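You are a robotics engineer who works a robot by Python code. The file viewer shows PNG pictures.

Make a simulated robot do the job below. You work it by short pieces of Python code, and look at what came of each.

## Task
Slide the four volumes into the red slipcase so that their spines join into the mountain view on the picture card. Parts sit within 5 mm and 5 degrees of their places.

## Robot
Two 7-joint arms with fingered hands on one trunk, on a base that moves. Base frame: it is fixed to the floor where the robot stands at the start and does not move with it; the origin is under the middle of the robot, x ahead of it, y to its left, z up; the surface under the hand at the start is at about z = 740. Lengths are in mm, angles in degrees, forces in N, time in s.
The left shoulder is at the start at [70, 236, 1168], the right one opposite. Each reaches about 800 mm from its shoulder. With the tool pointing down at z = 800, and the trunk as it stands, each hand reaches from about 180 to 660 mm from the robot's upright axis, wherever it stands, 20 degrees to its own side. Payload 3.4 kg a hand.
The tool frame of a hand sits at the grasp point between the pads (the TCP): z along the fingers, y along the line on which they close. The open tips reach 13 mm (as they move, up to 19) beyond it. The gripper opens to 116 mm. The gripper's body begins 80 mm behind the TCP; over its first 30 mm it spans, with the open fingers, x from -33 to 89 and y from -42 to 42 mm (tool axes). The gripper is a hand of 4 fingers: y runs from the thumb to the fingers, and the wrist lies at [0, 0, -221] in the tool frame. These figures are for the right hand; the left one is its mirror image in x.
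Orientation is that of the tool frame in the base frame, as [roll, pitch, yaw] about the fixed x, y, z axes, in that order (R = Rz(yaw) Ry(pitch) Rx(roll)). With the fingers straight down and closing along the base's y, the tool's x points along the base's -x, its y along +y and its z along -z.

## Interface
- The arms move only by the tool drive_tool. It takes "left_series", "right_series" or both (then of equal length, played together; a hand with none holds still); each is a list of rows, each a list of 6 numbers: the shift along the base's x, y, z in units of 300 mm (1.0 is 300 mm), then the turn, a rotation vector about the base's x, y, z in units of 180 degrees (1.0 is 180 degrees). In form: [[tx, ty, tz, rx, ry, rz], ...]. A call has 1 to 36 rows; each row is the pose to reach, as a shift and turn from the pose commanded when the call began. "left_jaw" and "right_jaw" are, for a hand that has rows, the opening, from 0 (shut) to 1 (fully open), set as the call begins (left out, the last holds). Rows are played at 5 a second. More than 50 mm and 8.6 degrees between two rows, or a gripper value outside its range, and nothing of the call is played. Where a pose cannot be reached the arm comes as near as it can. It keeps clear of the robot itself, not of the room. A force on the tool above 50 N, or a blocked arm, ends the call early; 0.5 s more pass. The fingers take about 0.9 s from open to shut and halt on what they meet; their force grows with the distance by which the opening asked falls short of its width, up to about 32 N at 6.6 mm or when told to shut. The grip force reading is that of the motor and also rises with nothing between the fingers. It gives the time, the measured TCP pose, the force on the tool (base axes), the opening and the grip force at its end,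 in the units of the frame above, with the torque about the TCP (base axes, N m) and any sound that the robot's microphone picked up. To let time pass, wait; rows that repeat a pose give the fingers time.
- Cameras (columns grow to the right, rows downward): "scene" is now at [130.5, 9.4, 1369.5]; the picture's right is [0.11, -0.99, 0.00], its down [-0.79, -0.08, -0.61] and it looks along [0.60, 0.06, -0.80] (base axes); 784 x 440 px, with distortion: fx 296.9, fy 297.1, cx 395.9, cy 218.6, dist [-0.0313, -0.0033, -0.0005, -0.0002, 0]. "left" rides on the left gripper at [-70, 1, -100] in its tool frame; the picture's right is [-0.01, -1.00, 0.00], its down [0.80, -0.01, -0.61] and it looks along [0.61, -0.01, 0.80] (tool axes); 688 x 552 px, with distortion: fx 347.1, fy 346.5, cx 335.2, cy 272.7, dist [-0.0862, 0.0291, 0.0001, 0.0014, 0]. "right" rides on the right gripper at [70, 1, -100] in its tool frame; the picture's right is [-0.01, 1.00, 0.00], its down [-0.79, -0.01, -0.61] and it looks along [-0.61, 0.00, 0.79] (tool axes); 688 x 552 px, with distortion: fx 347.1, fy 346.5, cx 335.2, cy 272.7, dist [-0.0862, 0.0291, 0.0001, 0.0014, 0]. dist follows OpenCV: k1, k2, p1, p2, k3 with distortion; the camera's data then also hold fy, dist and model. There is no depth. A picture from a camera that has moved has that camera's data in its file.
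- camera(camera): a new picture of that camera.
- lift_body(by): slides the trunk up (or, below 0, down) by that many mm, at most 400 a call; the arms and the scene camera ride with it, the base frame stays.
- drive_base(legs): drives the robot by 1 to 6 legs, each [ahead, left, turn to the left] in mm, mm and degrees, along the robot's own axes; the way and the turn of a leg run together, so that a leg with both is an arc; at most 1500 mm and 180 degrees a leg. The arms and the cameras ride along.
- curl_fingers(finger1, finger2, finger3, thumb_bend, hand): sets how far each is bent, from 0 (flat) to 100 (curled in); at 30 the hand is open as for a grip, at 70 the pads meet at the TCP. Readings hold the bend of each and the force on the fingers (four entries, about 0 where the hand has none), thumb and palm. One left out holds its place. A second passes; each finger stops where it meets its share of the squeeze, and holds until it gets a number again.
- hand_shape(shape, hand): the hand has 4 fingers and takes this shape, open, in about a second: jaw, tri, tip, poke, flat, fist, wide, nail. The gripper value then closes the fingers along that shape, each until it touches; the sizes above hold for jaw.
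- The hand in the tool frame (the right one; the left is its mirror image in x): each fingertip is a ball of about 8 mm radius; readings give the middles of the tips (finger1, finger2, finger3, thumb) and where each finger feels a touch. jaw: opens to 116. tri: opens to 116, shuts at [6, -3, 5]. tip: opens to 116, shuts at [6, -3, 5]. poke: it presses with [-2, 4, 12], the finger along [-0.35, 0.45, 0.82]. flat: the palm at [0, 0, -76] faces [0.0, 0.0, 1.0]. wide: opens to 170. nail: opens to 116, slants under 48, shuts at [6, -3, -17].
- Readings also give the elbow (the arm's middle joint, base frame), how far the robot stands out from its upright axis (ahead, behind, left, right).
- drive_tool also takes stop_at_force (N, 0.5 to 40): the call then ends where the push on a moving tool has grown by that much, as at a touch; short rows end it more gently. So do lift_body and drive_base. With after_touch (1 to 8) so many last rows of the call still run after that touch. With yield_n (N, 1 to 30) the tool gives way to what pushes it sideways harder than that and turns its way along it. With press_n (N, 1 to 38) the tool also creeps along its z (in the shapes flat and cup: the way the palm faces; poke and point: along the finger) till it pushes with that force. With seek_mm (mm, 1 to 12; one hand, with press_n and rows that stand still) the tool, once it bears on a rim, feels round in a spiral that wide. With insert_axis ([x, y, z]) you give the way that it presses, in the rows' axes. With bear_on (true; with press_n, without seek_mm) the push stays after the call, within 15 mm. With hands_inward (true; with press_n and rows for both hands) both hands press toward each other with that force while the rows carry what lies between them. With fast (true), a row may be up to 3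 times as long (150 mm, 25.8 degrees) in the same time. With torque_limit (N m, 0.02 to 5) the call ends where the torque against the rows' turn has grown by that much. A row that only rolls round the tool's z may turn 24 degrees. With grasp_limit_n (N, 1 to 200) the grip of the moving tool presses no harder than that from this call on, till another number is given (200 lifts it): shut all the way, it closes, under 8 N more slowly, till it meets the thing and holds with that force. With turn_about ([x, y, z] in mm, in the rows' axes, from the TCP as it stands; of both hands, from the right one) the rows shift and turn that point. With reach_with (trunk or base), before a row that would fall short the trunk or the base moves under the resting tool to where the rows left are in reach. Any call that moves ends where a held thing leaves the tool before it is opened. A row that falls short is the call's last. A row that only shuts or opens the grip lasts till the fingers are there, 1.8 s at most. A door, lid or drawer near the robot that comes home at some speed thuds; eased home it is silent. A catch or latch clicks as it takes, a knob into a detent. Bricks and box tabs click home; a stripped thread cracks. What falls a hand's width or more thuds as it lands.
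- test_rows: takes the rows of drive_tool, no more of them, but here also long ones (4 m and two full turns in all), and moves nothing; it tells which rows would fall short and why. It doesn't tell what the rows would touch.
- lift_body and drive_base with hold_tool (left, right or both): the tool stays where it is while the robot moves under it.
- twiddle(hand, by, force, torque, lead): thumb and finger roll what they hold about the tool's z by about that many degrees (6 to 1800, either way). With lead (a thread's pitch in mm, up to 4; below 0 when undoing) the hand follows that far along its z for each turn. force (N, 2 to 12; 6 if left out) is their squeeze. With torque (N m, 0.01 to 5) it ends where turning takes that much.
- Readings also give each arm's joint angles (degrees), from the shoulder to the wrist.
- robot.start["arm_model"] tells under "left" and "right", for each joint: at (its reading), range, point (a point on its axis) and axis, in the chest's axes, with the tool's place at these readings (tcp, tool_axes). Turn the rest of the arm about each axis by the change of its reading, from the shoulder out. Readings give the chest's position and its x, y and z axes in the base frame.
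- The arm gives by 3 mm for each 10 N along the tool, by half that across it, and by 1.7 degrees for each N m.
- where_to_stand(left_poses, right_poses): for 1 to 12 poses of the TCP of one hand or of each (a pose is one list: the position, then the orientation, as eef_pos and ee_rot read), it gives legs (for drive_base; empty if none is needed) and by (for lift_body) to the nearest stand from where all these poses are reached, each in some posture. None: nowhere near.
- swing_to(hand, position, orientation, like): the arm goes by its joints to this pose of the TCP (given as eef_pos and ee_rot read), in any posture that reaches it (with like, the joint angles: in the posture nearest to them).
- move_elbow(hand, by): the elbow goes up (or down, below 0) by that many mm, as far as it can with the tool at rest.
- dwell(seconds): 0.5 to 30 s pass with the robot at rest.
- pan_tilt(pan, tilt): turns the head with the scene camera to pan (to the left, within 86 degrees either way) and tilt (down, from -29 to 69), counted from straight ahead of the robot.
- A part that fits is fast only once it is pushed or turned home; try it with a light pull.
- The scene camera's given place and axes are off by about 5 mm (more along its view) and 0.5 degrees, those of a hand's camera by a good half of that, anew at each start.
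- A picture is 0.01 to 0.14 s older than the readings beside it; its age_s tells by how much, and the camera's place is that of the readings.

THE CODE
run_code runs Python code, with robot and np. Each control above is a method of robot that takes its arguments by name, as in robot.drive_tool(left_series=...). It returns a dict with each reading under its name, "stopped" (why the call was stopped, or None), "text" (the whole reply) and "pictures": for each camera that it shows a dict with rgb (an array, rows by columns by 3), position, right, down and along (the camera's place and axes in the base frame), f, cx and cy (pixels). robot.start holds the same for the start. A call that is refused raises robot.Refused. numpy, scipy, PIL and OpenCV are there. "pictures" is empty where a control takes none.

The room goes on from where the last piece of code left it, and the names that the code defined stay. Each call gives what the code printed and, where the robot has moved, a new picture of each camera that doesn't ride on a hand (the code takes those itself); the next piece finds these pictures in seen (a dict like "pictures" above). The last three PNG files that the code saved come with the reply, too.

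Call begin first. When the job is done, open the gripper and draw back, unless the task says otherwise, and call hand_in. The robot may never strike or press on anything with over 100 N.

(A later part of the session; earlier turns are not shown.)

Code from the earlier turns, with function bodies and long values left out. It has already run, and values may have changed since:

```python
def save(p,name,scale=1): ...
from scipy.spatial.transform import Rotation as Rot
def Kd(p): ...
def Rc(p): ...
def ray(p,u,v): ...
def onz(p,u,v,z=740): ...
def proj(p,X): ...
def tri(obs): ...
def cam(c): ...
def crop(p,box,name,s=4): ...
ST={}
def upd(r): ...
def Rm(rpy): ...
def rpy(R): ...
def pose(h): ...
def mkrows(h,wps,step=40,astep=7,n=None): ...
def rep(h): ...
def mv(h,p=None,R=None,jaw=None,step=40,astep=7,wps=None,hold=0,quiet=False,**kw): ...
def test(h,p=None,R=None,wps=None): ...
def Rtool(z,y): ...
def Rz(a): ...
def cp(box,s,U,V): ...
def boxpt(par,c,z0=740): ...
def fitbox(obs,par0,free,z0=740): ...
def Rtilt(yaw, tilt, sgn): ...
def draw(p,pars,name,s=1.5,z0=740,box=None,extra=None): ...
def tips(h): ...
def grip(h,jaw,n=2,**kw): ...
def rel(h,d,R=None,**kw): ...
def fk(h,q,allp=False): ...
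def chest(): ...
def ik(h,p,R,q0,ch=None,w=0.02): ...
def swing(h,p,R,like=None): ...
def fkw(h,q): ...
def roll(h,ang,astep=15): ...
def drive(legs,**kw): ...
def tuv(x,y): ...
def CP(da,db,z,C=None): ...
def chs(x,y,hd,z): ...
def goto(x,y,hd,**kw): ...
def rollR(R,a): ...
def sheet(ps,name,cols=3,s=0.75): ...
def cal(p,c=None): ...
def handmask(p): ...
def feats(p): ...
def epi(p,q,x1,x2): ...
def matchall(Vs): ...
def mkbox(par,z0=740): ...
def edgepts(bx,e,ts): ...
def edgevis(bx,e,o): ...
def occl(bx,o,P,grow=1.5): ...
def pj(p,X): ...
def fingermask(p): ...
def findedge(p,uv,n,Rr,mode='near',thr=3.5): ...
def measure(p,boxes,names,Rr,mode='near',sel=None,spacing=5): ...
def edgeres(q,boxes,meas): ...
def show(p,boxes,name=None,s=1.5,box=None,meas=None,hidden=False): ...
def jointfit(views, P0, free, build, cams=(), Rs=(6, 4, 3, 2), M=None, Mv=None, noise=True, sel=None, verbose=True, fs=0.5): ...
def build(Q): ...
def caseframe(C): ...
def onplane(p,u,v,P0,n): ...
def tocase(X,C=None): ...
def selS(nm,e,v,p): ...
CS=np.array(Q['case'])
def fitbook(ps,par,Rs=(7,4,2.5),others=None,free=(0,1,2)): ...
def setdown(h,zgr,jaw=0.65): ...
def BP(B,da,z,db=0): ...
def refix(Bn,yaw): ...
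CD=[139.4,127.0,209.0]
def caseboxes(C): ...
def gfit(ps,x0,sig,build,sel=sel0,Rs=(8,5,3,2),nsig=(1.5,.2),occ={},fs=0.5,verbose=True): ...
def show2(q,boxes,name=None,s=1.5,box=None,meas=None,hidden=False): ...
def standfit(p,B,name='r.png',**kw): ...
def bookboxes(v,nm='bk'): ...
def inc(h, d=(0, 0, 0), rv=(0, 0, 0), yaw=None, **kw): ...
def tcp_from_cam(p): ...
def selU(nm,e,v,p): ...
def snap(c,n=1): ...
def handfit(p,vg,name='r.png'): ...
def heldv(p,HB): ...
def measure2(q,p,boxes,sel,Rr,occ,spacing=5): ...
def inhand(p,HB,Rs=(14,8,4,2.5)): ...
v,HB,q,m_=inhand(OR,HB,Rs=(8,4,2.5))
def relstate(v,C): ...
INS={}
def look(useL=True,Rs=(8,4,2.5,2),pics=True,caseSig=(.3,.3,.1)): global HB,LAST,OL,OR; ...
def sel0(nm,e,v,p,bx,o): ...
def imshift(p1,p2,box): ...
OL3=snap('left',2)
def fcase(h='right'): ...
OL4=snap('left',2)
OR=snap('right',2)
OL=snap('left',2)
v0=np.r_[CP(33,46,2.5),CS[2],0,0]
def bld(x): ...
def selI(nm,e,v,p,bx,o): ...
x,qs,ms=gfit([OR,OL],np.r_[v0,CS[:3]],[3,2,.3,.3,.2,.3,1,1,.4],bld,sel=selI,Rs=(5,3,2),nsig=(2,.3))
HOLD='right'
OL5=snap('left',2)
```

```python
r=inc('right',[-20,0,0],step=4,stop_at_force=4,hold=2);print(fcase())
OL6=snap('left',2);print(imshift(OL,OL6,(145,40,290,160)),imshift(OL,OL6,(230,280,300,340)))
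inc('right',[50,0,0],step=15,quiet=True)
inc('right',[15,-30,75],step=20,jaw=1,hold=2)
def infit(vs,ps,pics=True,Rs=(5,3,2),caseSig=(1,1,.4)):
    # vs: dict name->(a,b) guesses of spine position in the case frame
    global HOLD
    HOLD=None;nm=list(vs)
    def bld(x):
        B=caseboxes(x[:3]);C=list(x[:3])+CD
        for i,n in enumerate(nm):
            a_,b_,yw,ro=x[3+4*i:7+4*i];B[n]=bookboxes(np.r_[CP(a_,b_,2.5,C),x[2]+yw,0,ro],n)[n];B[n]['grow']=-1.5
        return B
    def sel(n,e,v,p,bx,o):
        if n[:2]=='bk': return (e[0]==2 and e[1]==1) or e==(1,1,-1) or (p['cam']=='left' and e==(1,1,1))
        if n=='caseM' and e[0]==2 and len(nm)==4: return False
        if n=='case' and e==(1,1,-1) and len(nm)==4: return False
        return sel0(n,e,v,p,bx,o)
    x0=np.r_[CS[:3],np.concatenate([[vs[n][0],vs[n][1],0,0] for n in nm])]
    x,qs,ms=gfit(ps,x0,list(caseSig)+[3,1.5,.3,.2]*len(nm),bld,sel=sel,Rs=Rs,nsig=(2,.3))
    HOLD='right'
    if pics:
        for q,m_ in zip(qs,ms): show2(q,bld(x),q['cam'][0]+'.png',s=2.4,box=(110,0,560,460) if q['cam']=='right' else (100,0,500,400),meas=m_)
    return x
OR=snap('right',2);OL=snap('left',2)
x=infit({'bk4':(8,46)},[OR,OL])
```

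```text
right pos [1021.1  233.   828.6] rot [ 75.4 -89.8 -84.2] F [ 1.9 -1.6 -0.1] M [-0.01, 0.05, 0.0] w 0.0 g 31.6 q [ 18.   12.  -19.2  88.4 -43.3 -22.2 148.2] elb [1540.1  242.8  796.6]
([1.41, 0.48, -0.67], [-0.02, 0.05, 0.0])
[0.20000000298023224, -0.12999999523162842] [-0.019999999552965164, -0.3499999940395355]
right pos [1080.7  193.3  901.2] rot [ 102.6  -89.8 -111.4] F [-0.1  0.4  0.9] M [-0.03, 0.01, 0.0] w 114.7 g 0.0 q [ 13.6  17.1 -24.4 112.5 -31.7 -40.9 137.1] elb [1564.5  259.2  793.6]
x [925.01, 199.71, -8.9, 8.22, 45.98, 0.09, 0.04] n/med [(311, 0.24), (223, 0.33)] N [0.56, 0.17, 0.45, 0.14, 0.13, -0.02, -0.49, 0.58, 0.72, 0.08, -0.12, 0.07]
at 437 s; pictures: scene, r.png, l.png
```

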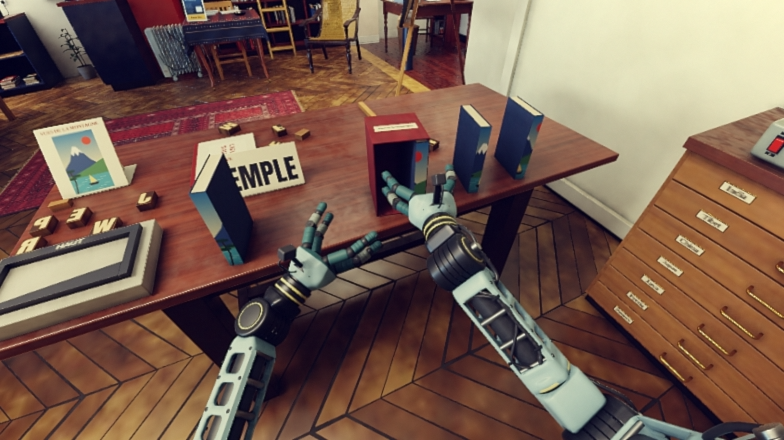

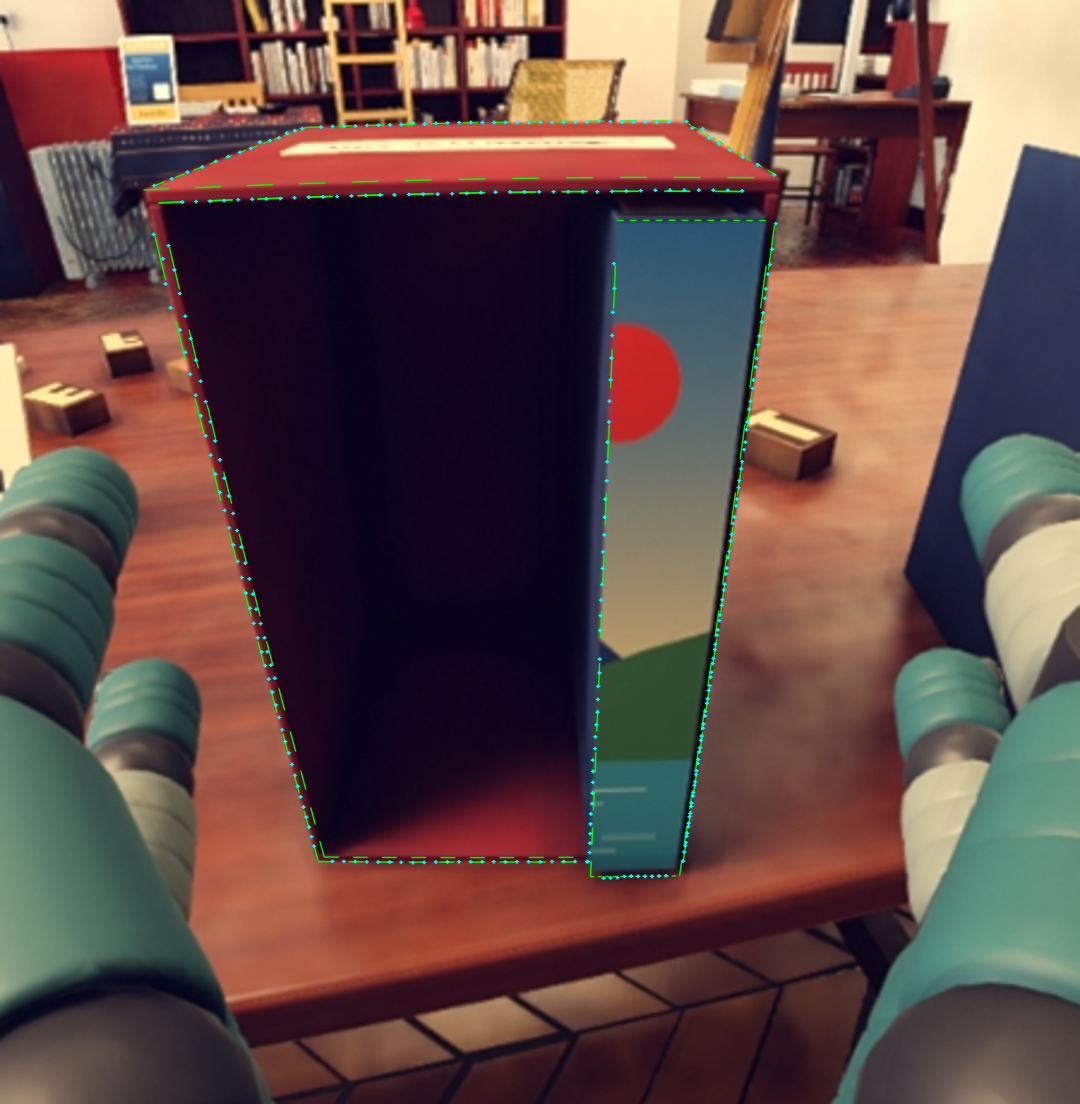

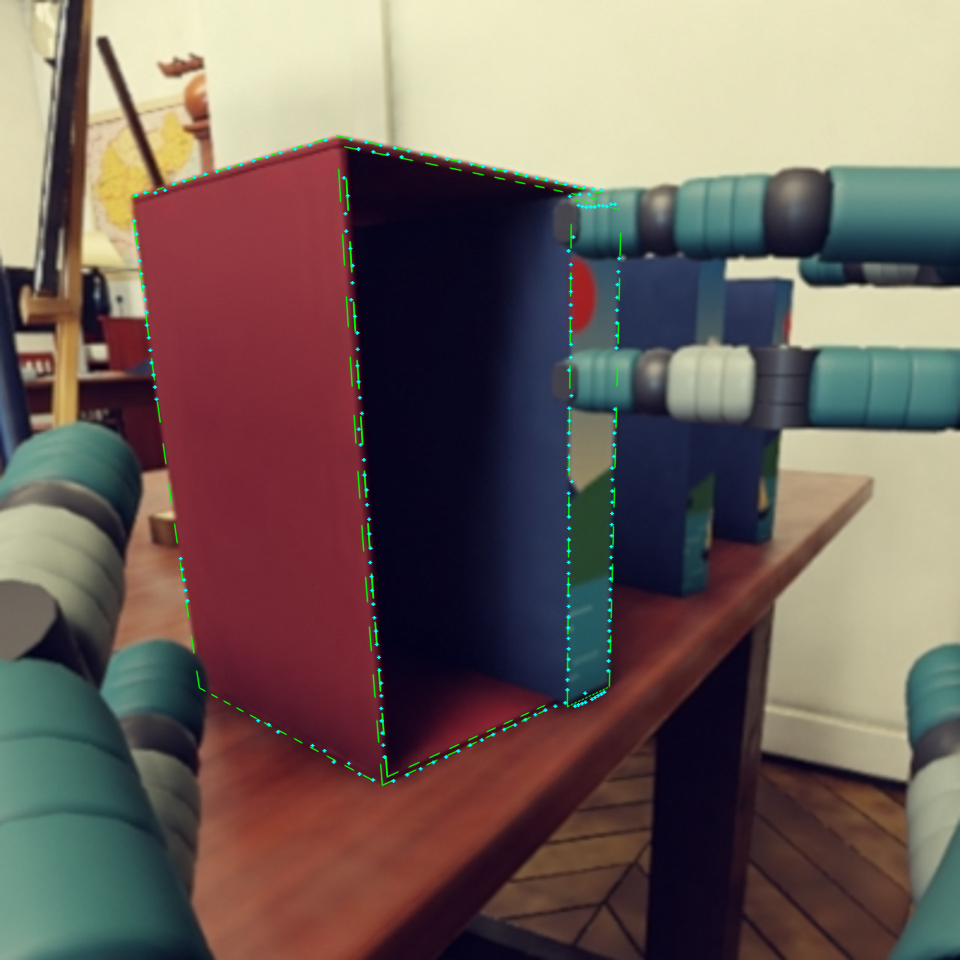

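```python
CS[:3]=x[:3];POS={'bk4':(8.2,46.0)}
BASE_I=list(ST['robot x, y, heading']);POSE_L=pose('left')
inc('right',[90,0,0],step=25,quiet=True)
drive([[90,0,0]],hold_tool='left')
drive([[0,-190,0]])
print(tocase(pose('left')[0]),tocase(pose('right')[0]))
B2=np.array([897.8,595.4,-8.4,140,30,200]);Rh=Rtilt(B2[2]+180,90,-1)
r=test('right',wps=[(BP(B2,110,162),Rh),(BP(B2,45,162),Rh),(BP(B2,-15,162),Rh),(BP(B2,160,175),Rh)])
assert 'every row' in r['text']
mv('right',wps=[(BP(B2,110,162),Rh),(BP(B2,45,162),Rh)],step=25,hold=1,jaw=0.55)
R_=snap('right',2)
v,l,ang=standfit(R_,B2)
```

```text
base [1592.5, -48.7, 171.3] [551.0, 263.0, 307.0, 393.0]
base [1618.6, 139.6, 171.3] [552.0, 263.0, 306.0, 393.0]
[144.9  56.9 115.2] [ 84.1 207.4 163.2]
every row is in reach
right fingertips at the last pose, as now bent (base frame): [[1130.0, 627.0, 933.0], [1130.0, 627.0, 895.0], [1112.0, 496.0, 895.0], [1112.0, 496.0, 933.0]]
right pos [1011.   577.7  901.4] rot [ 118.2  -89.9 -126.6] F [0.4 0.9 0.3] M [0.0, -0.01, -0.01] w 63.3 g 0.0 q [ 14.5  42.9 -13.2 101.6  -8.3 -22.4 142. ] elb [1532.2  572.9  851. ]
x [968.87, 581.0, 737.93, -8.17, 0.14, -0.03] n/med [(118, 0.19)] N []
TCP in book frame [42.03, 1.33, 161.15] tool rot [0.11, -0.15, -0.18]
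at 445 s; pictures: scene, r.png
```

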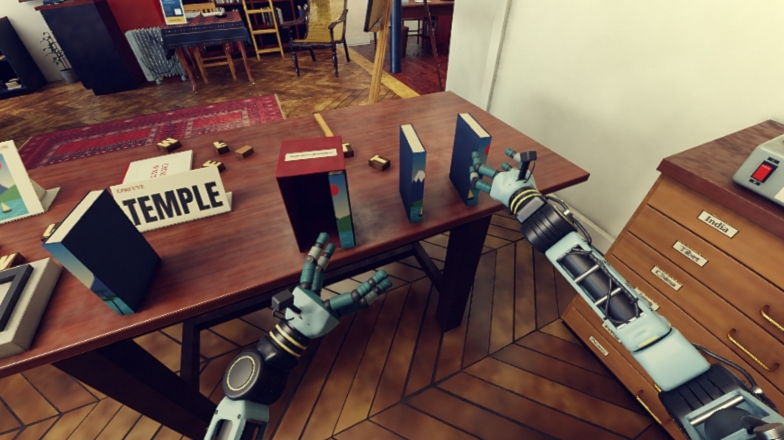

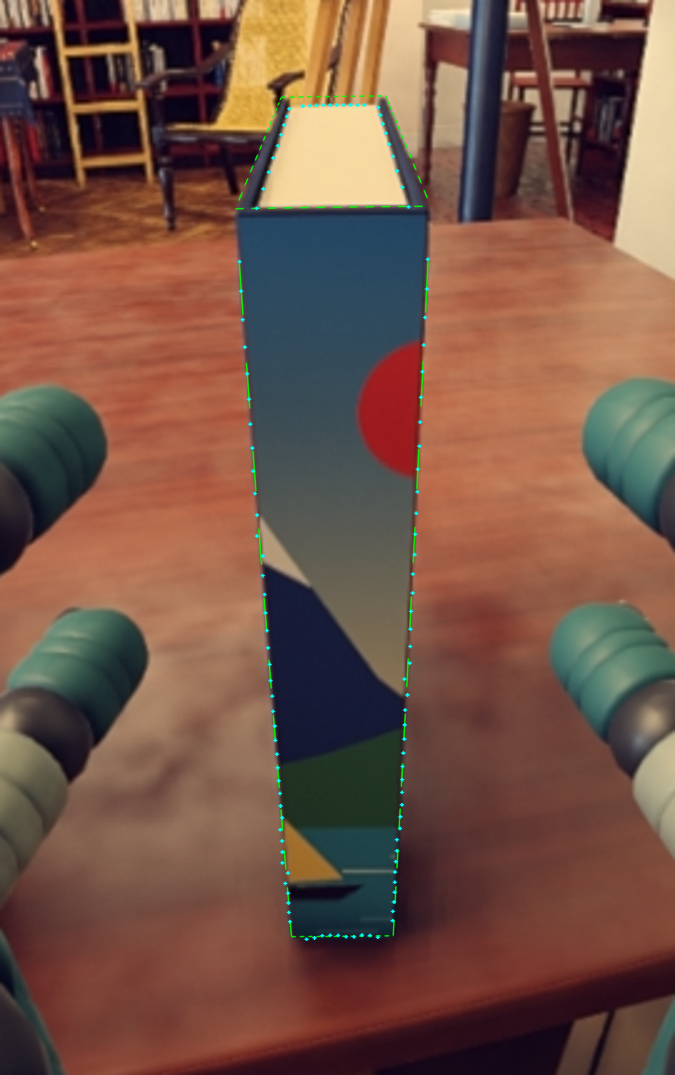

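```python
def take(B,v,l,depth=15):
    global HB
    inc('right',[-depth-l[0],-l[1],160.5-l[2]],yaw=v[3],step=12,stop_at_force=4,quiet=True)
    R_=snap('right',2);v,l,ang=standfit(R_,np.r_[refix([*(v[:2]-70*(Rz(v[3])@[1,0,0])[:2]),v[3]],v[3])])
    assert abs(l[1])<3 and abs(l[0]+depth)<5
    inc('right',[-depth-l[0],-l[1],0],yaw=v[3],quiet=True)
    grip('right',0)
    inc('right',[0,0,16],step=4,hold=3,quiet=True);print(fcase())
    assert ST['right_mean force'][2]<-4
    G1=snap('right',2)
    v1,HB=handfit(G1,v+[0,0,16,0,-0.5,0])
take(B2,v,l)
t=tocase(pose('right')[0]);print(t)
inc('right',[60-t[0],0,0],step=20)
```

```text
x [969.28, 581.6, 738.68, -8.26, 0.24, 0.05] n/med [(111, 0.16)] N []
TCP in book frame [-15.12, 0.26, 160.9] tool rot [0.06, -0.27, -0.14]
right pos [954.1 584.2 899.4] rot [ 129.   -89.8 -137.3] F [-1.3 -0.8  0.5] M [0.02, 0.01, -0.05] w 25.2 g 32.2 q [ 28.5  37.6 -20.4  86.1  -6.1 -18.3 137.7] elb [1476.8  560.7  859.6]
  tips [[20.1, 19.5, 5.6], [-18.5, 19.8, 4.1], [-18.1, -19.8, 3.9], [18.9, -19.0, 4.1]] ff [30.1, 28.9, 28.4, 0.0, 30.8, 0.1]
([-0.12, -0.19, -5.44], [-0.02, -0.28, -0.05])
x [972.98, 582.4, 754.71, -7.71, -1.08, 0.06] n/med [(106, 0.16)] N []
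TCP in book frame [-16.16, -0.8, 161.24] tool rot [0.01, 0.8, -0.74]
[-100.2  385.   175.3]
right pos [1113.7  560.2  917.1] rot [ 146.4  -89.6 -154.7] F [ 0.4 -0.5 -4.9] M [-0.03, -0.3, 0.01] w 25.7 g 32.2 q [-14.1  48.5   6.  126.7  -9.7 -27.7 146.9] elb [1626.9  584.8  862.1]
at 455 s; pictures: scene, r.png
```

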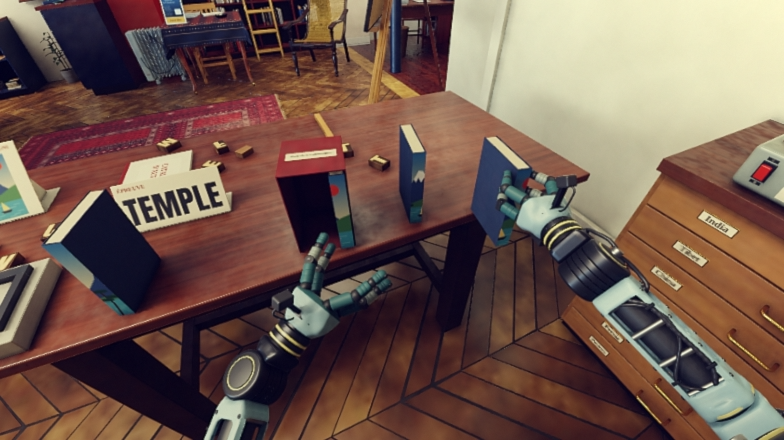

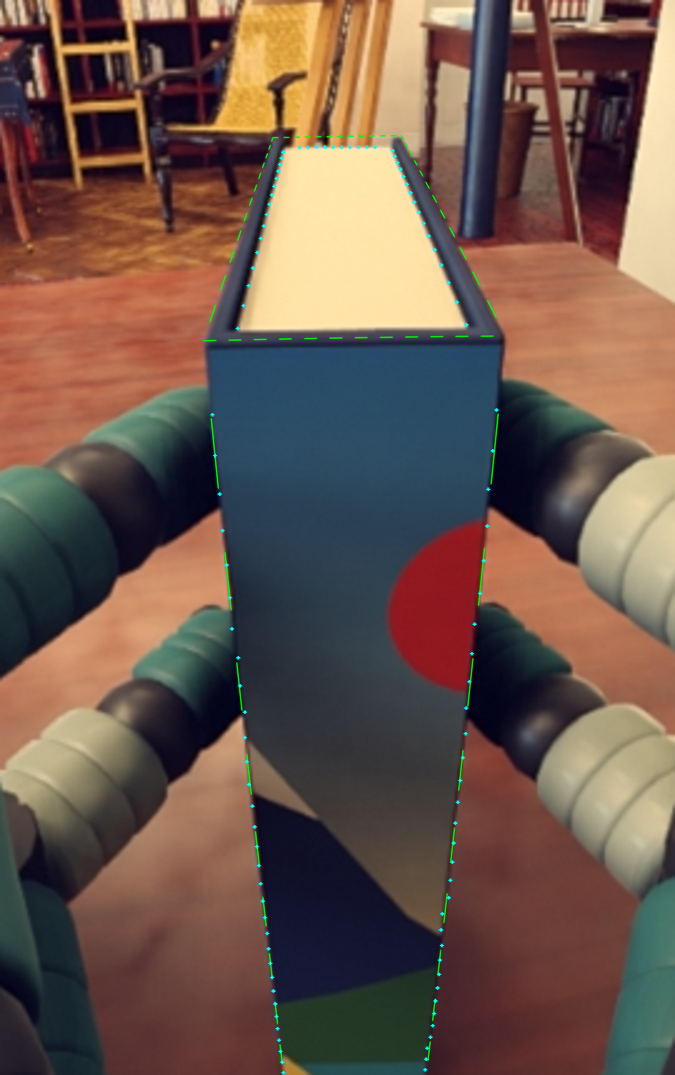

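```python
def toslot(bslot):
    drive([[-90,0,0]],hold_tool='left')
    drive([[0,190,0]])
    t=tocase(pose('right')[0]);print(t,tocase(pose('left')[0]))
    inc('right',[152-t[0],0,0],quiet=True)
    inc('right',[0,bslot-t[1],0],step=20)
    print(tocase(pose('right')[0]))
def setINS():
    INS.clear()
    for n,(a_,b_) in POS.items(): INS[n]=bookboxes(np.r_[CP(a_,b_,2.5),CS[2],0,0],n)[n]
toslot(11)
setINS()
mv('left',*POSE_L,quiet=True)
OR=snap('right',2)
v,HB,q,m_=inhand(OR,HB)
s=relstate(v,CS);print({k:np.round(w,1).tolist() for k,w in s.items()})
inc('right',[0,0,6-s['FB'][2]+128*np.radians(s['ang'][1])],-s['ang'],quiet=True)
s=look(Rs=(5,3,2,2))
```

```text
base [1701.3, 121.8, 171.7] [637.0, 263.0, 289.0, 520.0]
base [1676.2, -64.5, 171.9] [637.0, 263.0, 290.0, 519.0]
[151.9 194.7 177.3] [ 146.7 -136.2  116.4]
right pos [1144.8  174.8  915.6] rot [ 140.2  -89.6 -148.4] F [ 0.  -0.6 -5.6] M [-0.04, -0.3, -0.04] w 25.8 g 32.1 q [  5.6  22.2 -26.9 128.3 -33.4 -49.2 137.8] elb [1606.1  278.2  786.7]
[151.3   9.4 176.1]
t 464.1 TCP in book [-15.17, -0.35, 161.44] tool rot [0.1, 2.68, -0.18]
{'FT': [22.9, 8.4, 208.9], 'FB': [33.3, 8.8, 9.1], 'ST': [162.7, 10.4, 216.1], 'SB': [173.1, 10.9, 16.4], 'ang': [0.1, -3.0, 0.8]}
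t 464.9 TCP in book [-15.16, -0.34, 161.42] tool rot [0.06, 2.77, -0.12]
x [1163.45, 174.65, 745.73, -8.69, -0.35, 0.29, 924.93, 199.67, -8.92] n/med [(195, 0.21), (225, 0.14)] N [0.8, 0.49, -2.58, 0.12, 0.08, 0.01, 0.36, 0.01, 1.35, 0.25, -0.06, 0.0]
{'FT': [28.6, 10.7, 205.4], 'FB': [29.8, 11.7, 5.4], 'ST': [168.6, 11.3, 206.2], 'SB': [169.8, 12.3, 6.2], 'ang': [0.3, -0.4, 0.2]}
at 465 s; pictures: scene, r.png, l.png
```

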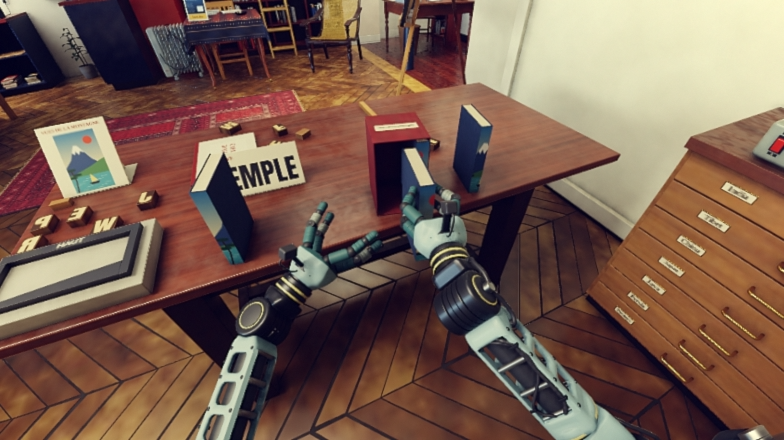

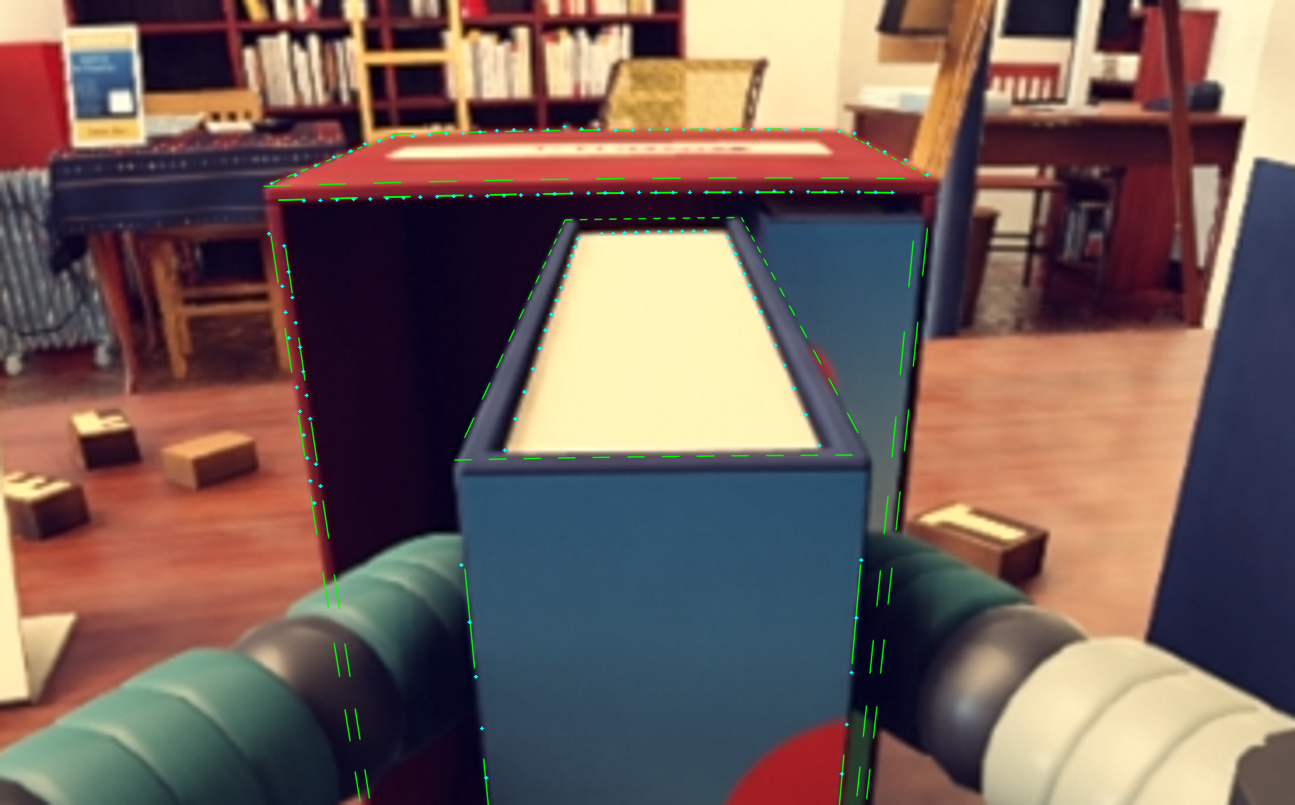

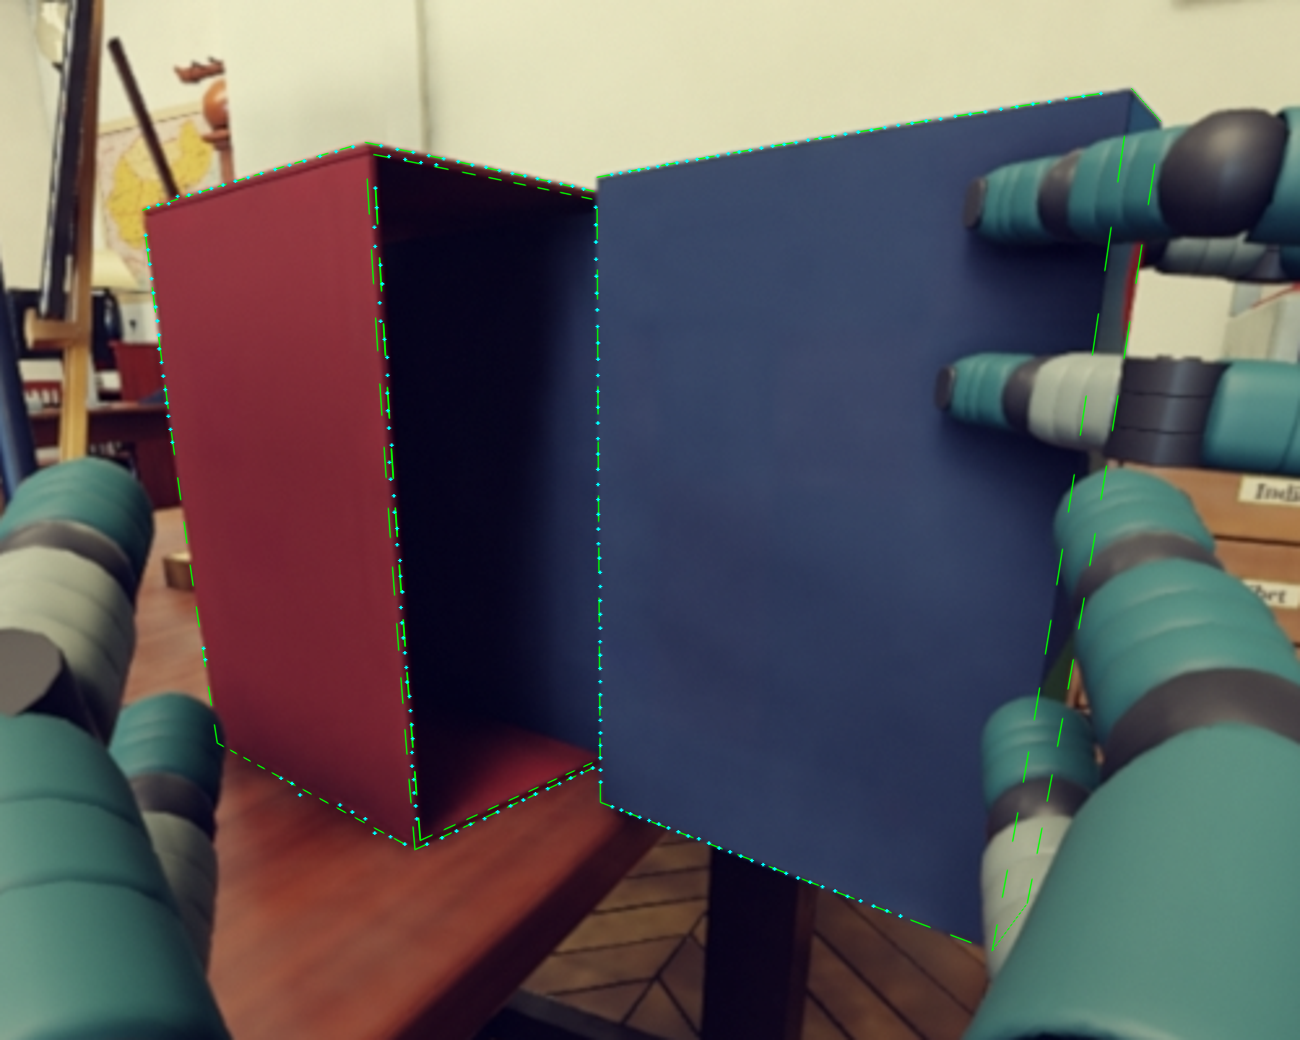

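```python
def align(s,a_,b_,z_=4.7,gain=1,**kw):
    # bring the middle of the fore-edge to (a_, b_, z_+100), book square to the case
    F=(s['FT']+s['FB'])/2;rv=-s['ang']*gain
    tcp=s['ST']+np.array([-15,0,-39.])
    Fn=tcp+Rot.from_rotvec(rv,degrees=True).apply(F-tcp)
    d=np.array([a_,b_,z_+100])-Fn;print('d',d,'rv',np.round(rv,2).tolist())
    return inc('right',d,rv,step=5,quiet=True,**kw)
align(s,3,12)
s=look(Rs=(5,3,2,2))
```

```text
d [-25.8   0.6  -1.4] rv [-0.29, 0.35, -0.23]
t 466.6 TCP in book [-15.24, -0.35, 161.39] tool rot [-0.01, 2.87, -0.1]
x [1136.98, 178.66, 743.38, -9.26, 0.06, 0.02, 924.95, 199.68, -8.92] n/med [(204, 0.18), (218, 0.14)] N [0.39, -0.14, -2.17, 0.16, 0.05, 0.01, 0.48, -0.31, 1.31, 0.31, -0.02, 0.01]
{'FT': [3.3, 12.9, 204.0], 'FB': [3.0, 12.9, 4.0], 'ST': [143.2, 12.0, 203.9], 'SB': [143.0, 12.1, 3.9], 'ang': [0.0, 0.1, -0.3]}
at 467 s; pictures: scene, r.png, l.png
```

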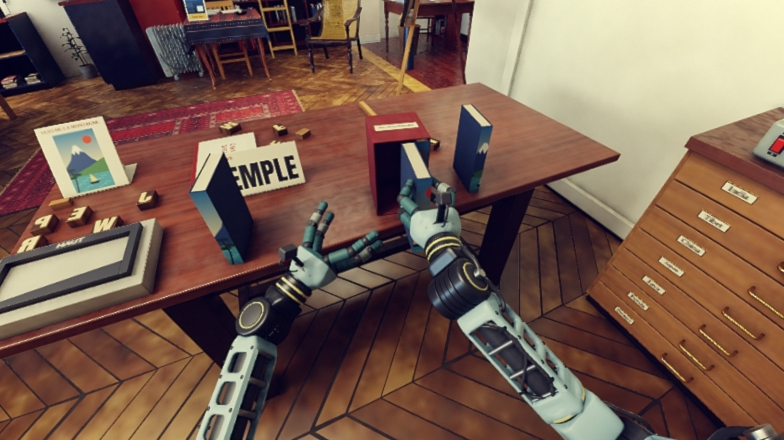

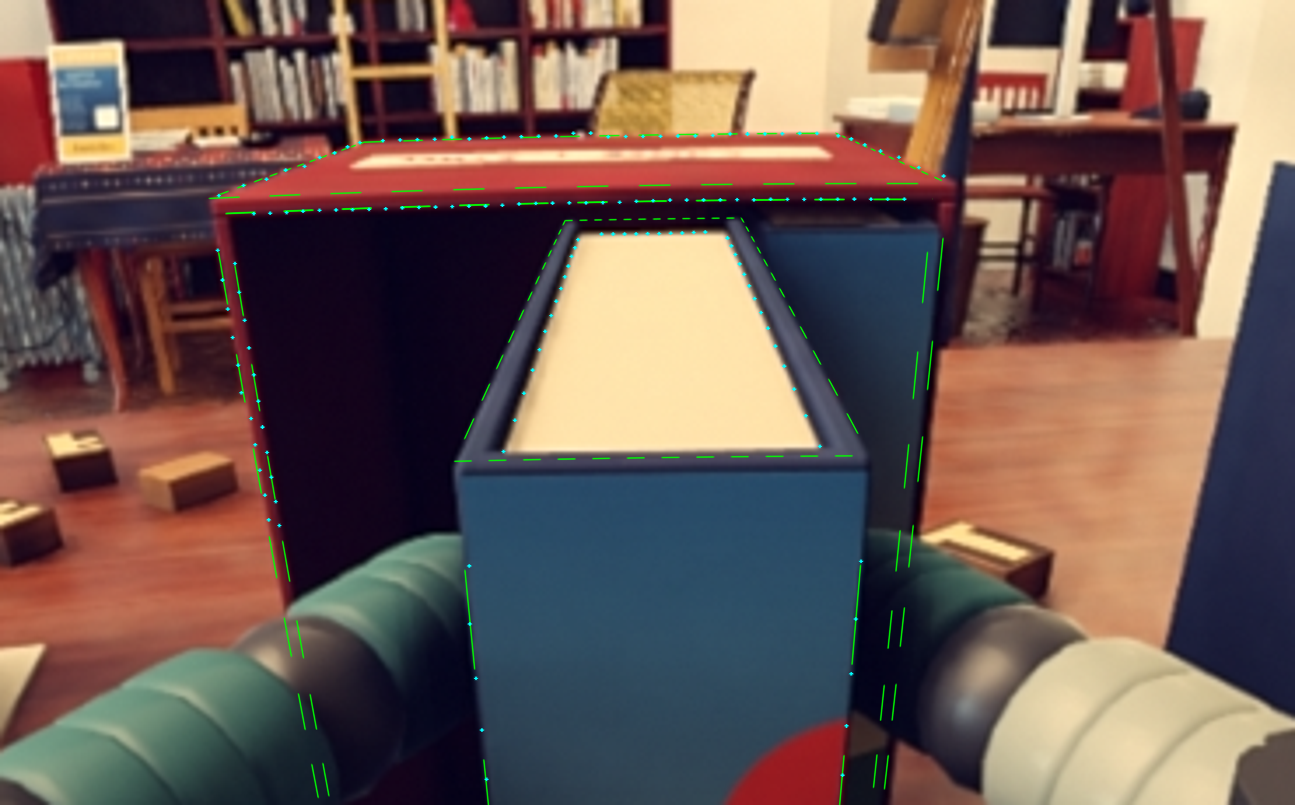

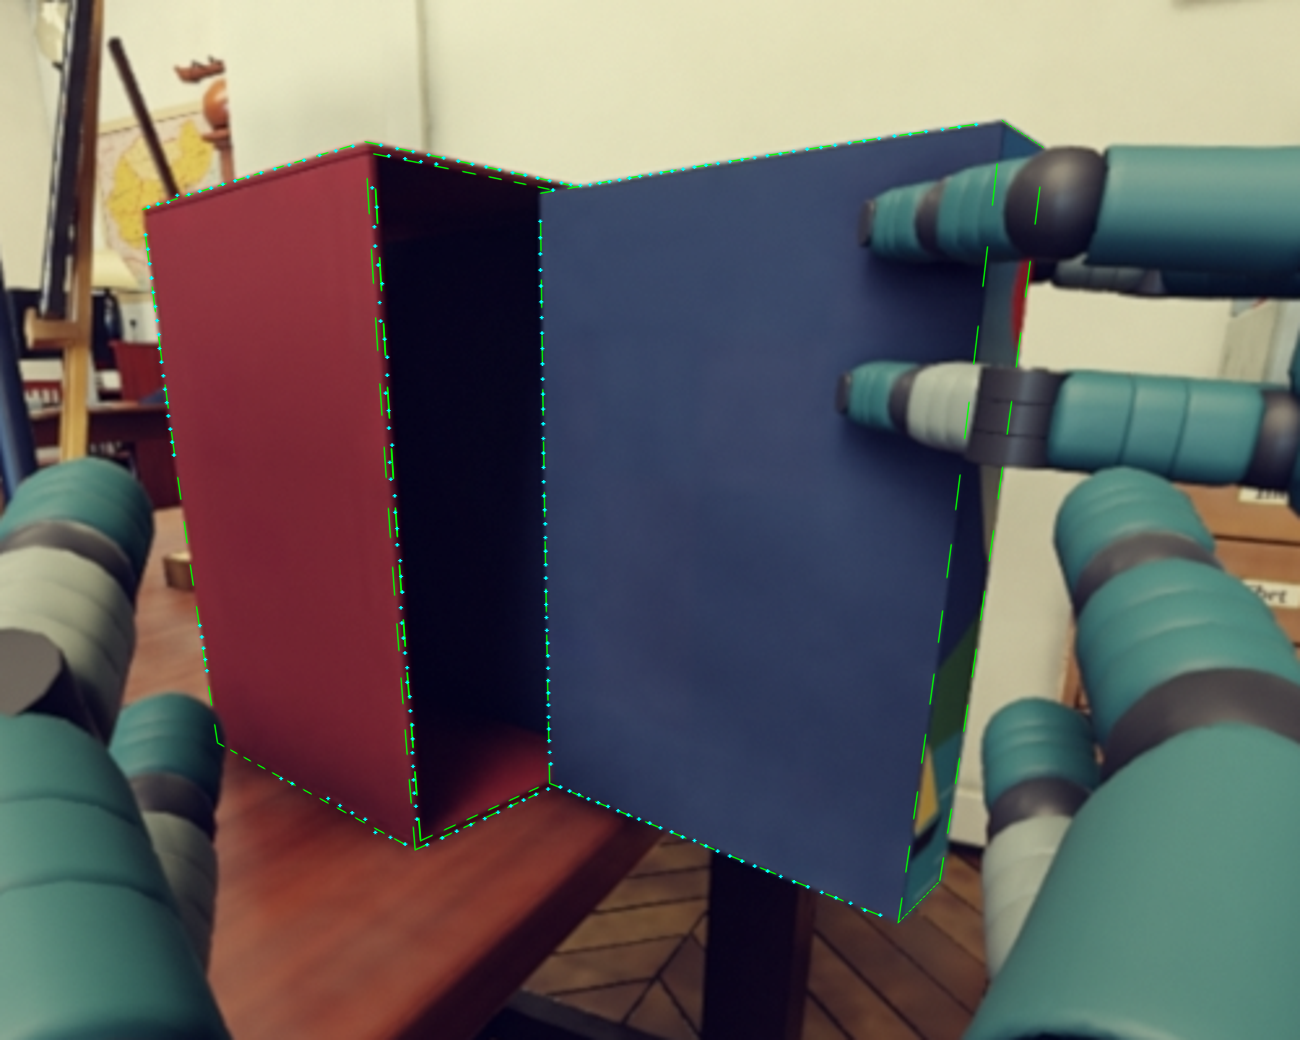

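```python
inc('right',[0,0,0.6],[0,0,0.2],quiet=True)
r=inc('right',[-20,0,0],step=4,stop_at_force=2.5,hold=2,quiet=True);print(fcase())
assert not r['stopped']
r=inc('right',[-81,0,0],step=5,stop_at_force=2.5,hold=2,quiet=True);print(fcase())
assert not r['stopped']
OL2=snap('left',2);print(imshift(OL,OL2,(145,40,260,160)),imshift(OL,OL2,(230,280,290,340)))
def snug(n=6,d=0.8,lim=1.2):
    for i in range(n):
        inc('right',[0,d,0],hold=4,quiet=True);f=fcase();print(f)
        if f[0][1]<-lim: break
inc('right',[0,1.5,-0.7],quiet=True)
snug()
OR=snap('right',2);OL3=snap('left',2);print(imshift(OL,OL3,(145,40,260,160)),imshift(OL,OL3,(230,280,290,340)))
crop(OR,(220,60,540,230),'r.png',4.5)
```

```text
([-0.35, 0.08, -5.98], [-0.01, -0.32, 0.02])
([-0.58, 0.02, -5.5], [0.01, -0.32, -0.02])
[0.03999999910593033, -0.10000000149011612] [0.17000000178813934, -0.05000000074505806]
([-0.12, -0.28, -5.53], [-0.04, -0.27, 0.01])
([0.37, -0.52, -4.79], [-0.07, -0.28, 0.04])
([0.09, -0.77, -5.46], [-0.08, -0.27, 0.16])
([0.69, -1.07, -4.69], [-0.09, -0.25, 0.12])
([0.4, -1.74, -3.86], [-0.11, -0.25, 0.17])
[0.23999999463558197, 0.4399999976158142] [0.25, -0.05999999865889549]
at 479 s; pictures: scene, r.png
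```

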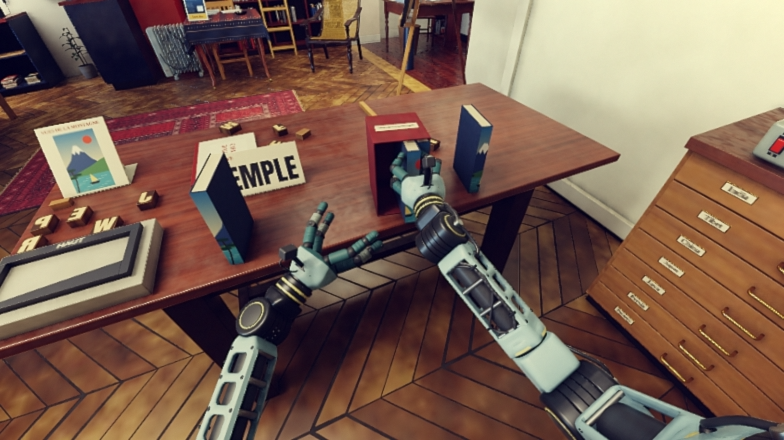

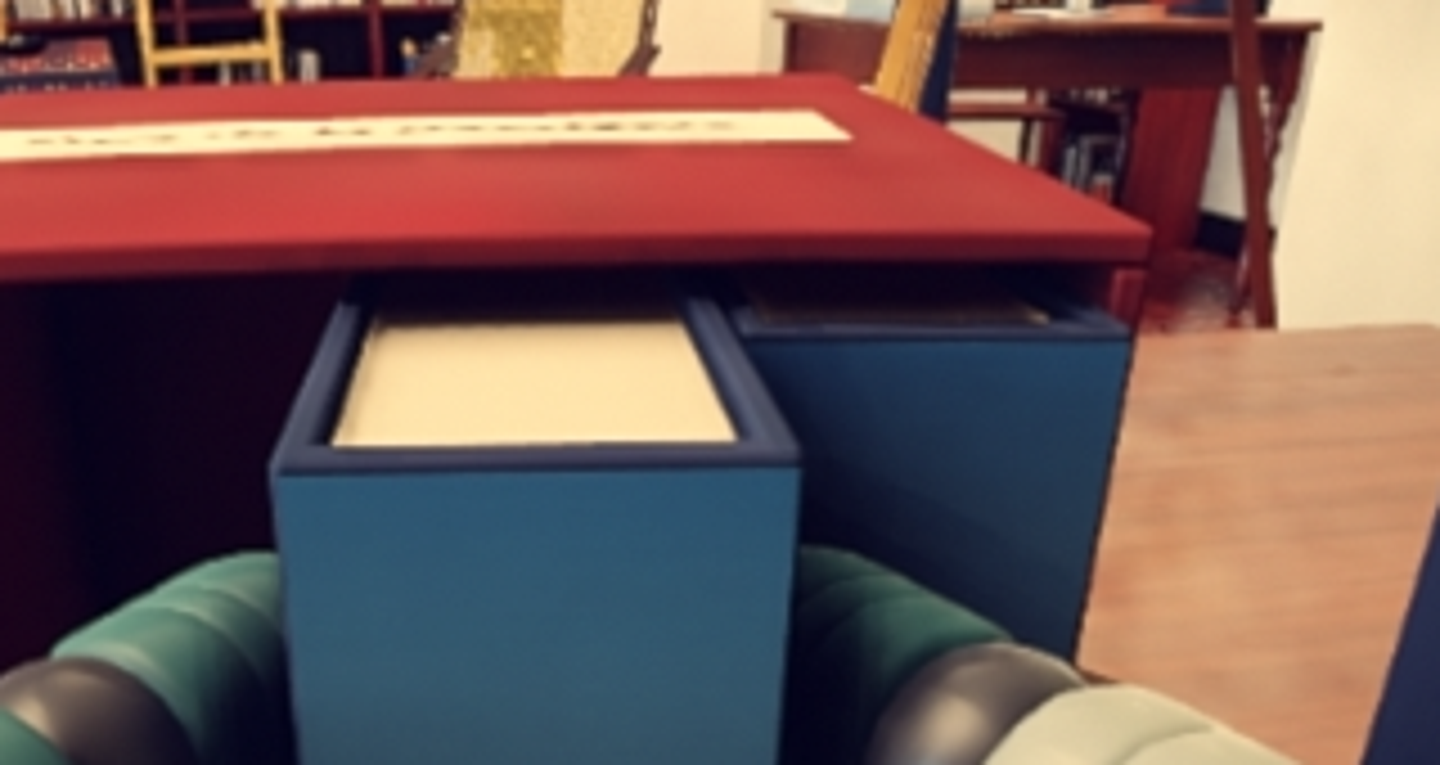

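```python
def lower_release():
    for i in range(4):
        r=inc('right',[0,0,-0.9],hold=4,quiet=True);print(fcase())
        if fcase()[0][2]>-2.2: break
    grip('right',0.5,n=4)
    inc('right',[45,0,0],step=12,quiet=True)
lower_release()
OR=snap('right',2);OL=snap('left',2)
x=infit({'bk4':(8.2,46),'bk3':(42,16)},[OR,OL])
print(tocase(OR['tcp'][0]))
```

```text
([0.29, -1.59, -4.02], [-0.1, -0.22, 0.21])
([0.99, -1.81, -2.93], [-0.11, -0.14, 0.18])
([2.02, -1.85, -1.27], [-0.09, -0.17, 0.17])
right pos [1020.1  199.9  903.9] rot [ -5.  -86.7  -3.7] F [ 0.1  0.2 -0.7] M [0.0, 0.01, 0.01] w 57.7 g 0.0 q [ 23.4  13.9 -25.1  96.4 -37.5 -32.9 144.8] elb [1523.5  252.8  805. ]
  tips [[18.6, 36.5, 5.1], [-18.8, 37.6, 4.1], [-19.3, -37.5, 5.0], [18.9, -37.0, 4.0]] ff [0.0, 0.0, 0.1, 0.0, 0.1, 0.0]
x [924.61, 199.45, -8.91, 6.57, 47.72, -0.0, -0.17, 41.95, 16.04, 0.11, -0.0] n/med [(256, 0.2), (205, 0.29)] N [0.59, 3.03, -0.19, -0.7, -0.08, 0.05, 0.13, 0.62, 1.17, 0.19, 0.01, -0.11]
[ 69.5  15.4 162.7]
at 486 s; pictures: scene, r.png, l.png
```

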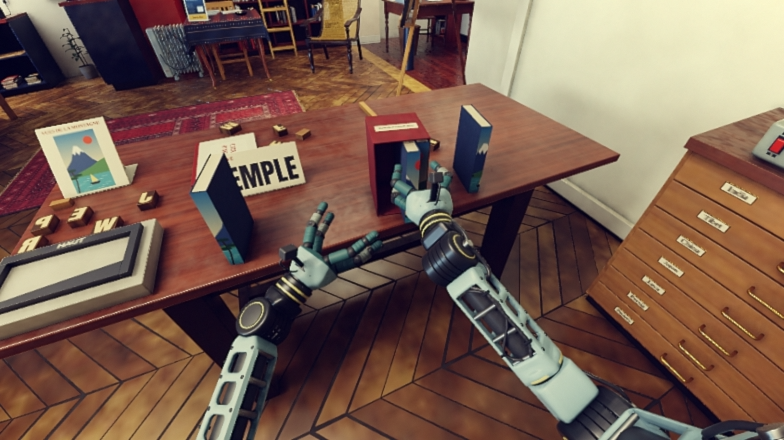

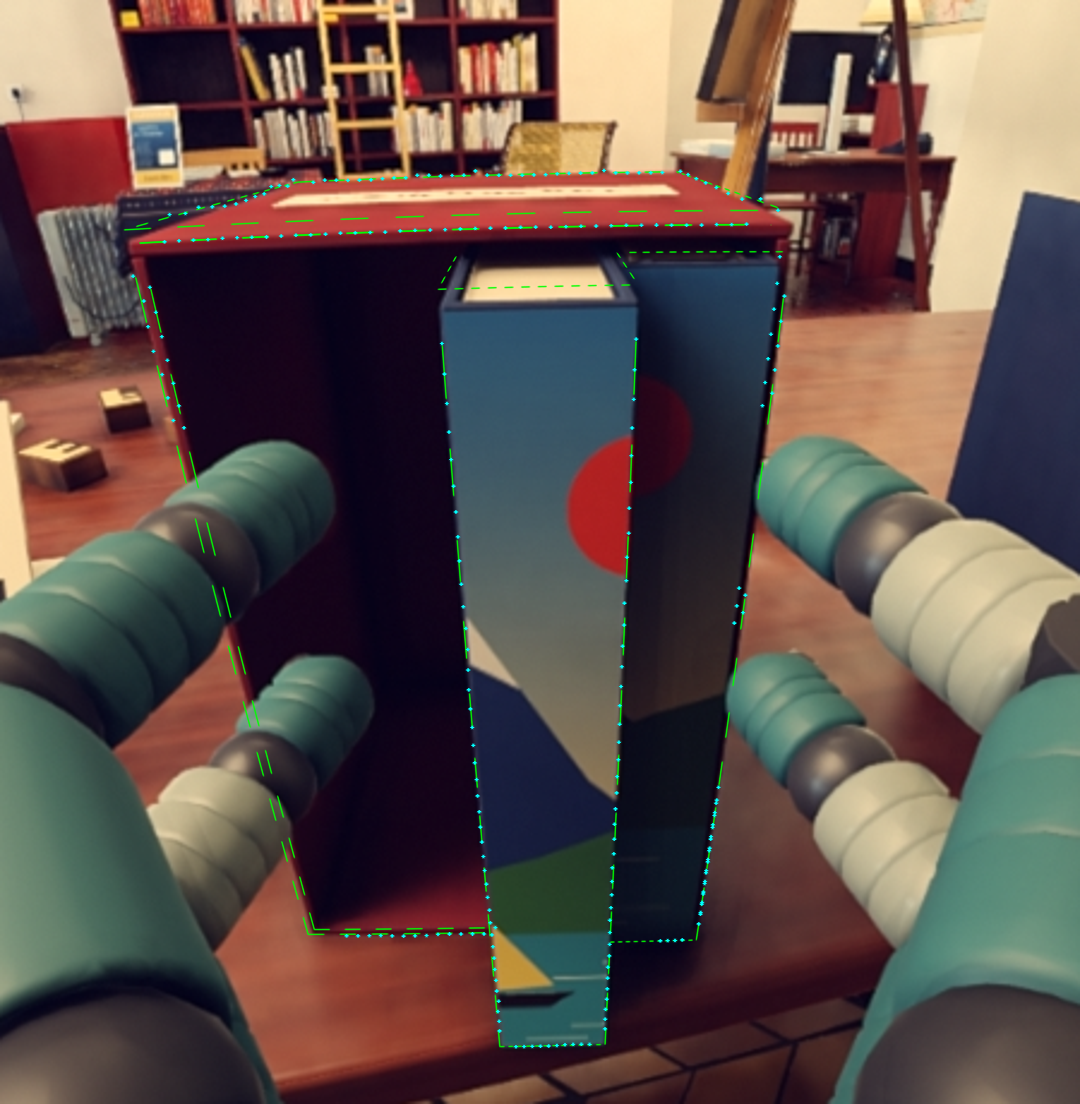

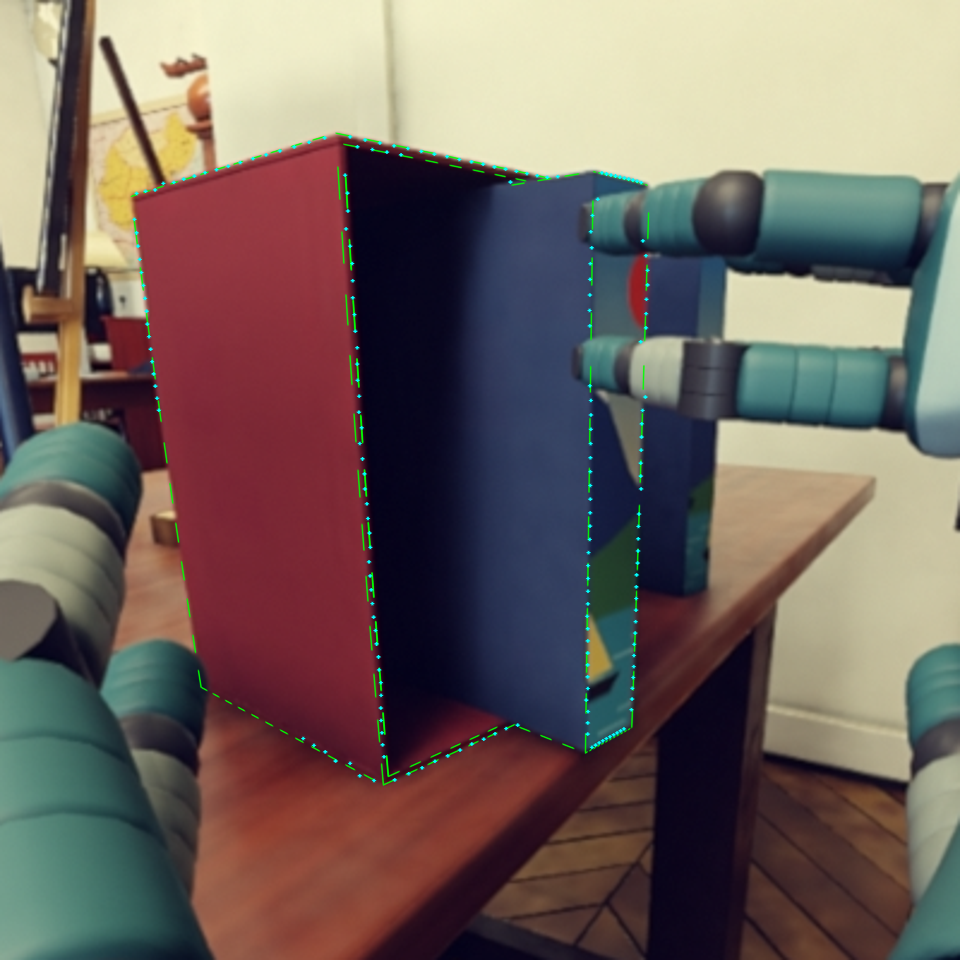

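```python
def push(dist,lim=7):
    inc('right',[0,0,-75],[0,-3.2,0],step=15,jaw=0.0,hold=3,quiet=True)
    r=inc('right',[-dist,0,0],step=4,stop_at_force=lim,hold=2);print(fcase())
    o=snap('left',2);print(imshift(OL,o,(145,40,240,160)),imshift(OL,o,(230,280,280,340)))
    inc('right',[50,0,0],step=15,quiet=True)
push(48.5)
inc('right',[25,-16,75],step=20,jaw=1,hold=2,quiet=True)
OR=snap('right',2);OL=snap('left',2)
x=infit({'bk4':(8.2,46),'bk3':(8,16)},[OR,OL],Rs=(4,3,2))
```

```text
right pos [1018.4  202.2  826.6] rot [ 108.   -89.9 -117.1] F [ 1.5 -0.8 -1.1] M [-0.03, 0.05, -0.03] w 0.3 g 31.7 q [ 17.8   6.4 -19.2  87.7 -47.9 -23.5 147.4] elb [1536.9  217.4  791.7]
([1.32, 0.31, -0.8], [-0.04, 0.04, -0.03])
[0.17000000178813934, -0.25] [-0.019999999552965164, -0.3499999940395355]
x [925.1, 199.6, -8.96, 10.8, 44.75, -0.09, -0.05, 11.57, 14.48, 0.28, -0.05] n/med [(382, 0.22), (287, 0.39)] N [-0.28, -0.65, -0.51, 0.11, 0.09, 0.11, 0.07, 0.75, 1.12, 0.14, -0.11, -0.02]
at 494 s; pictures: scene, r.png, l.png
```

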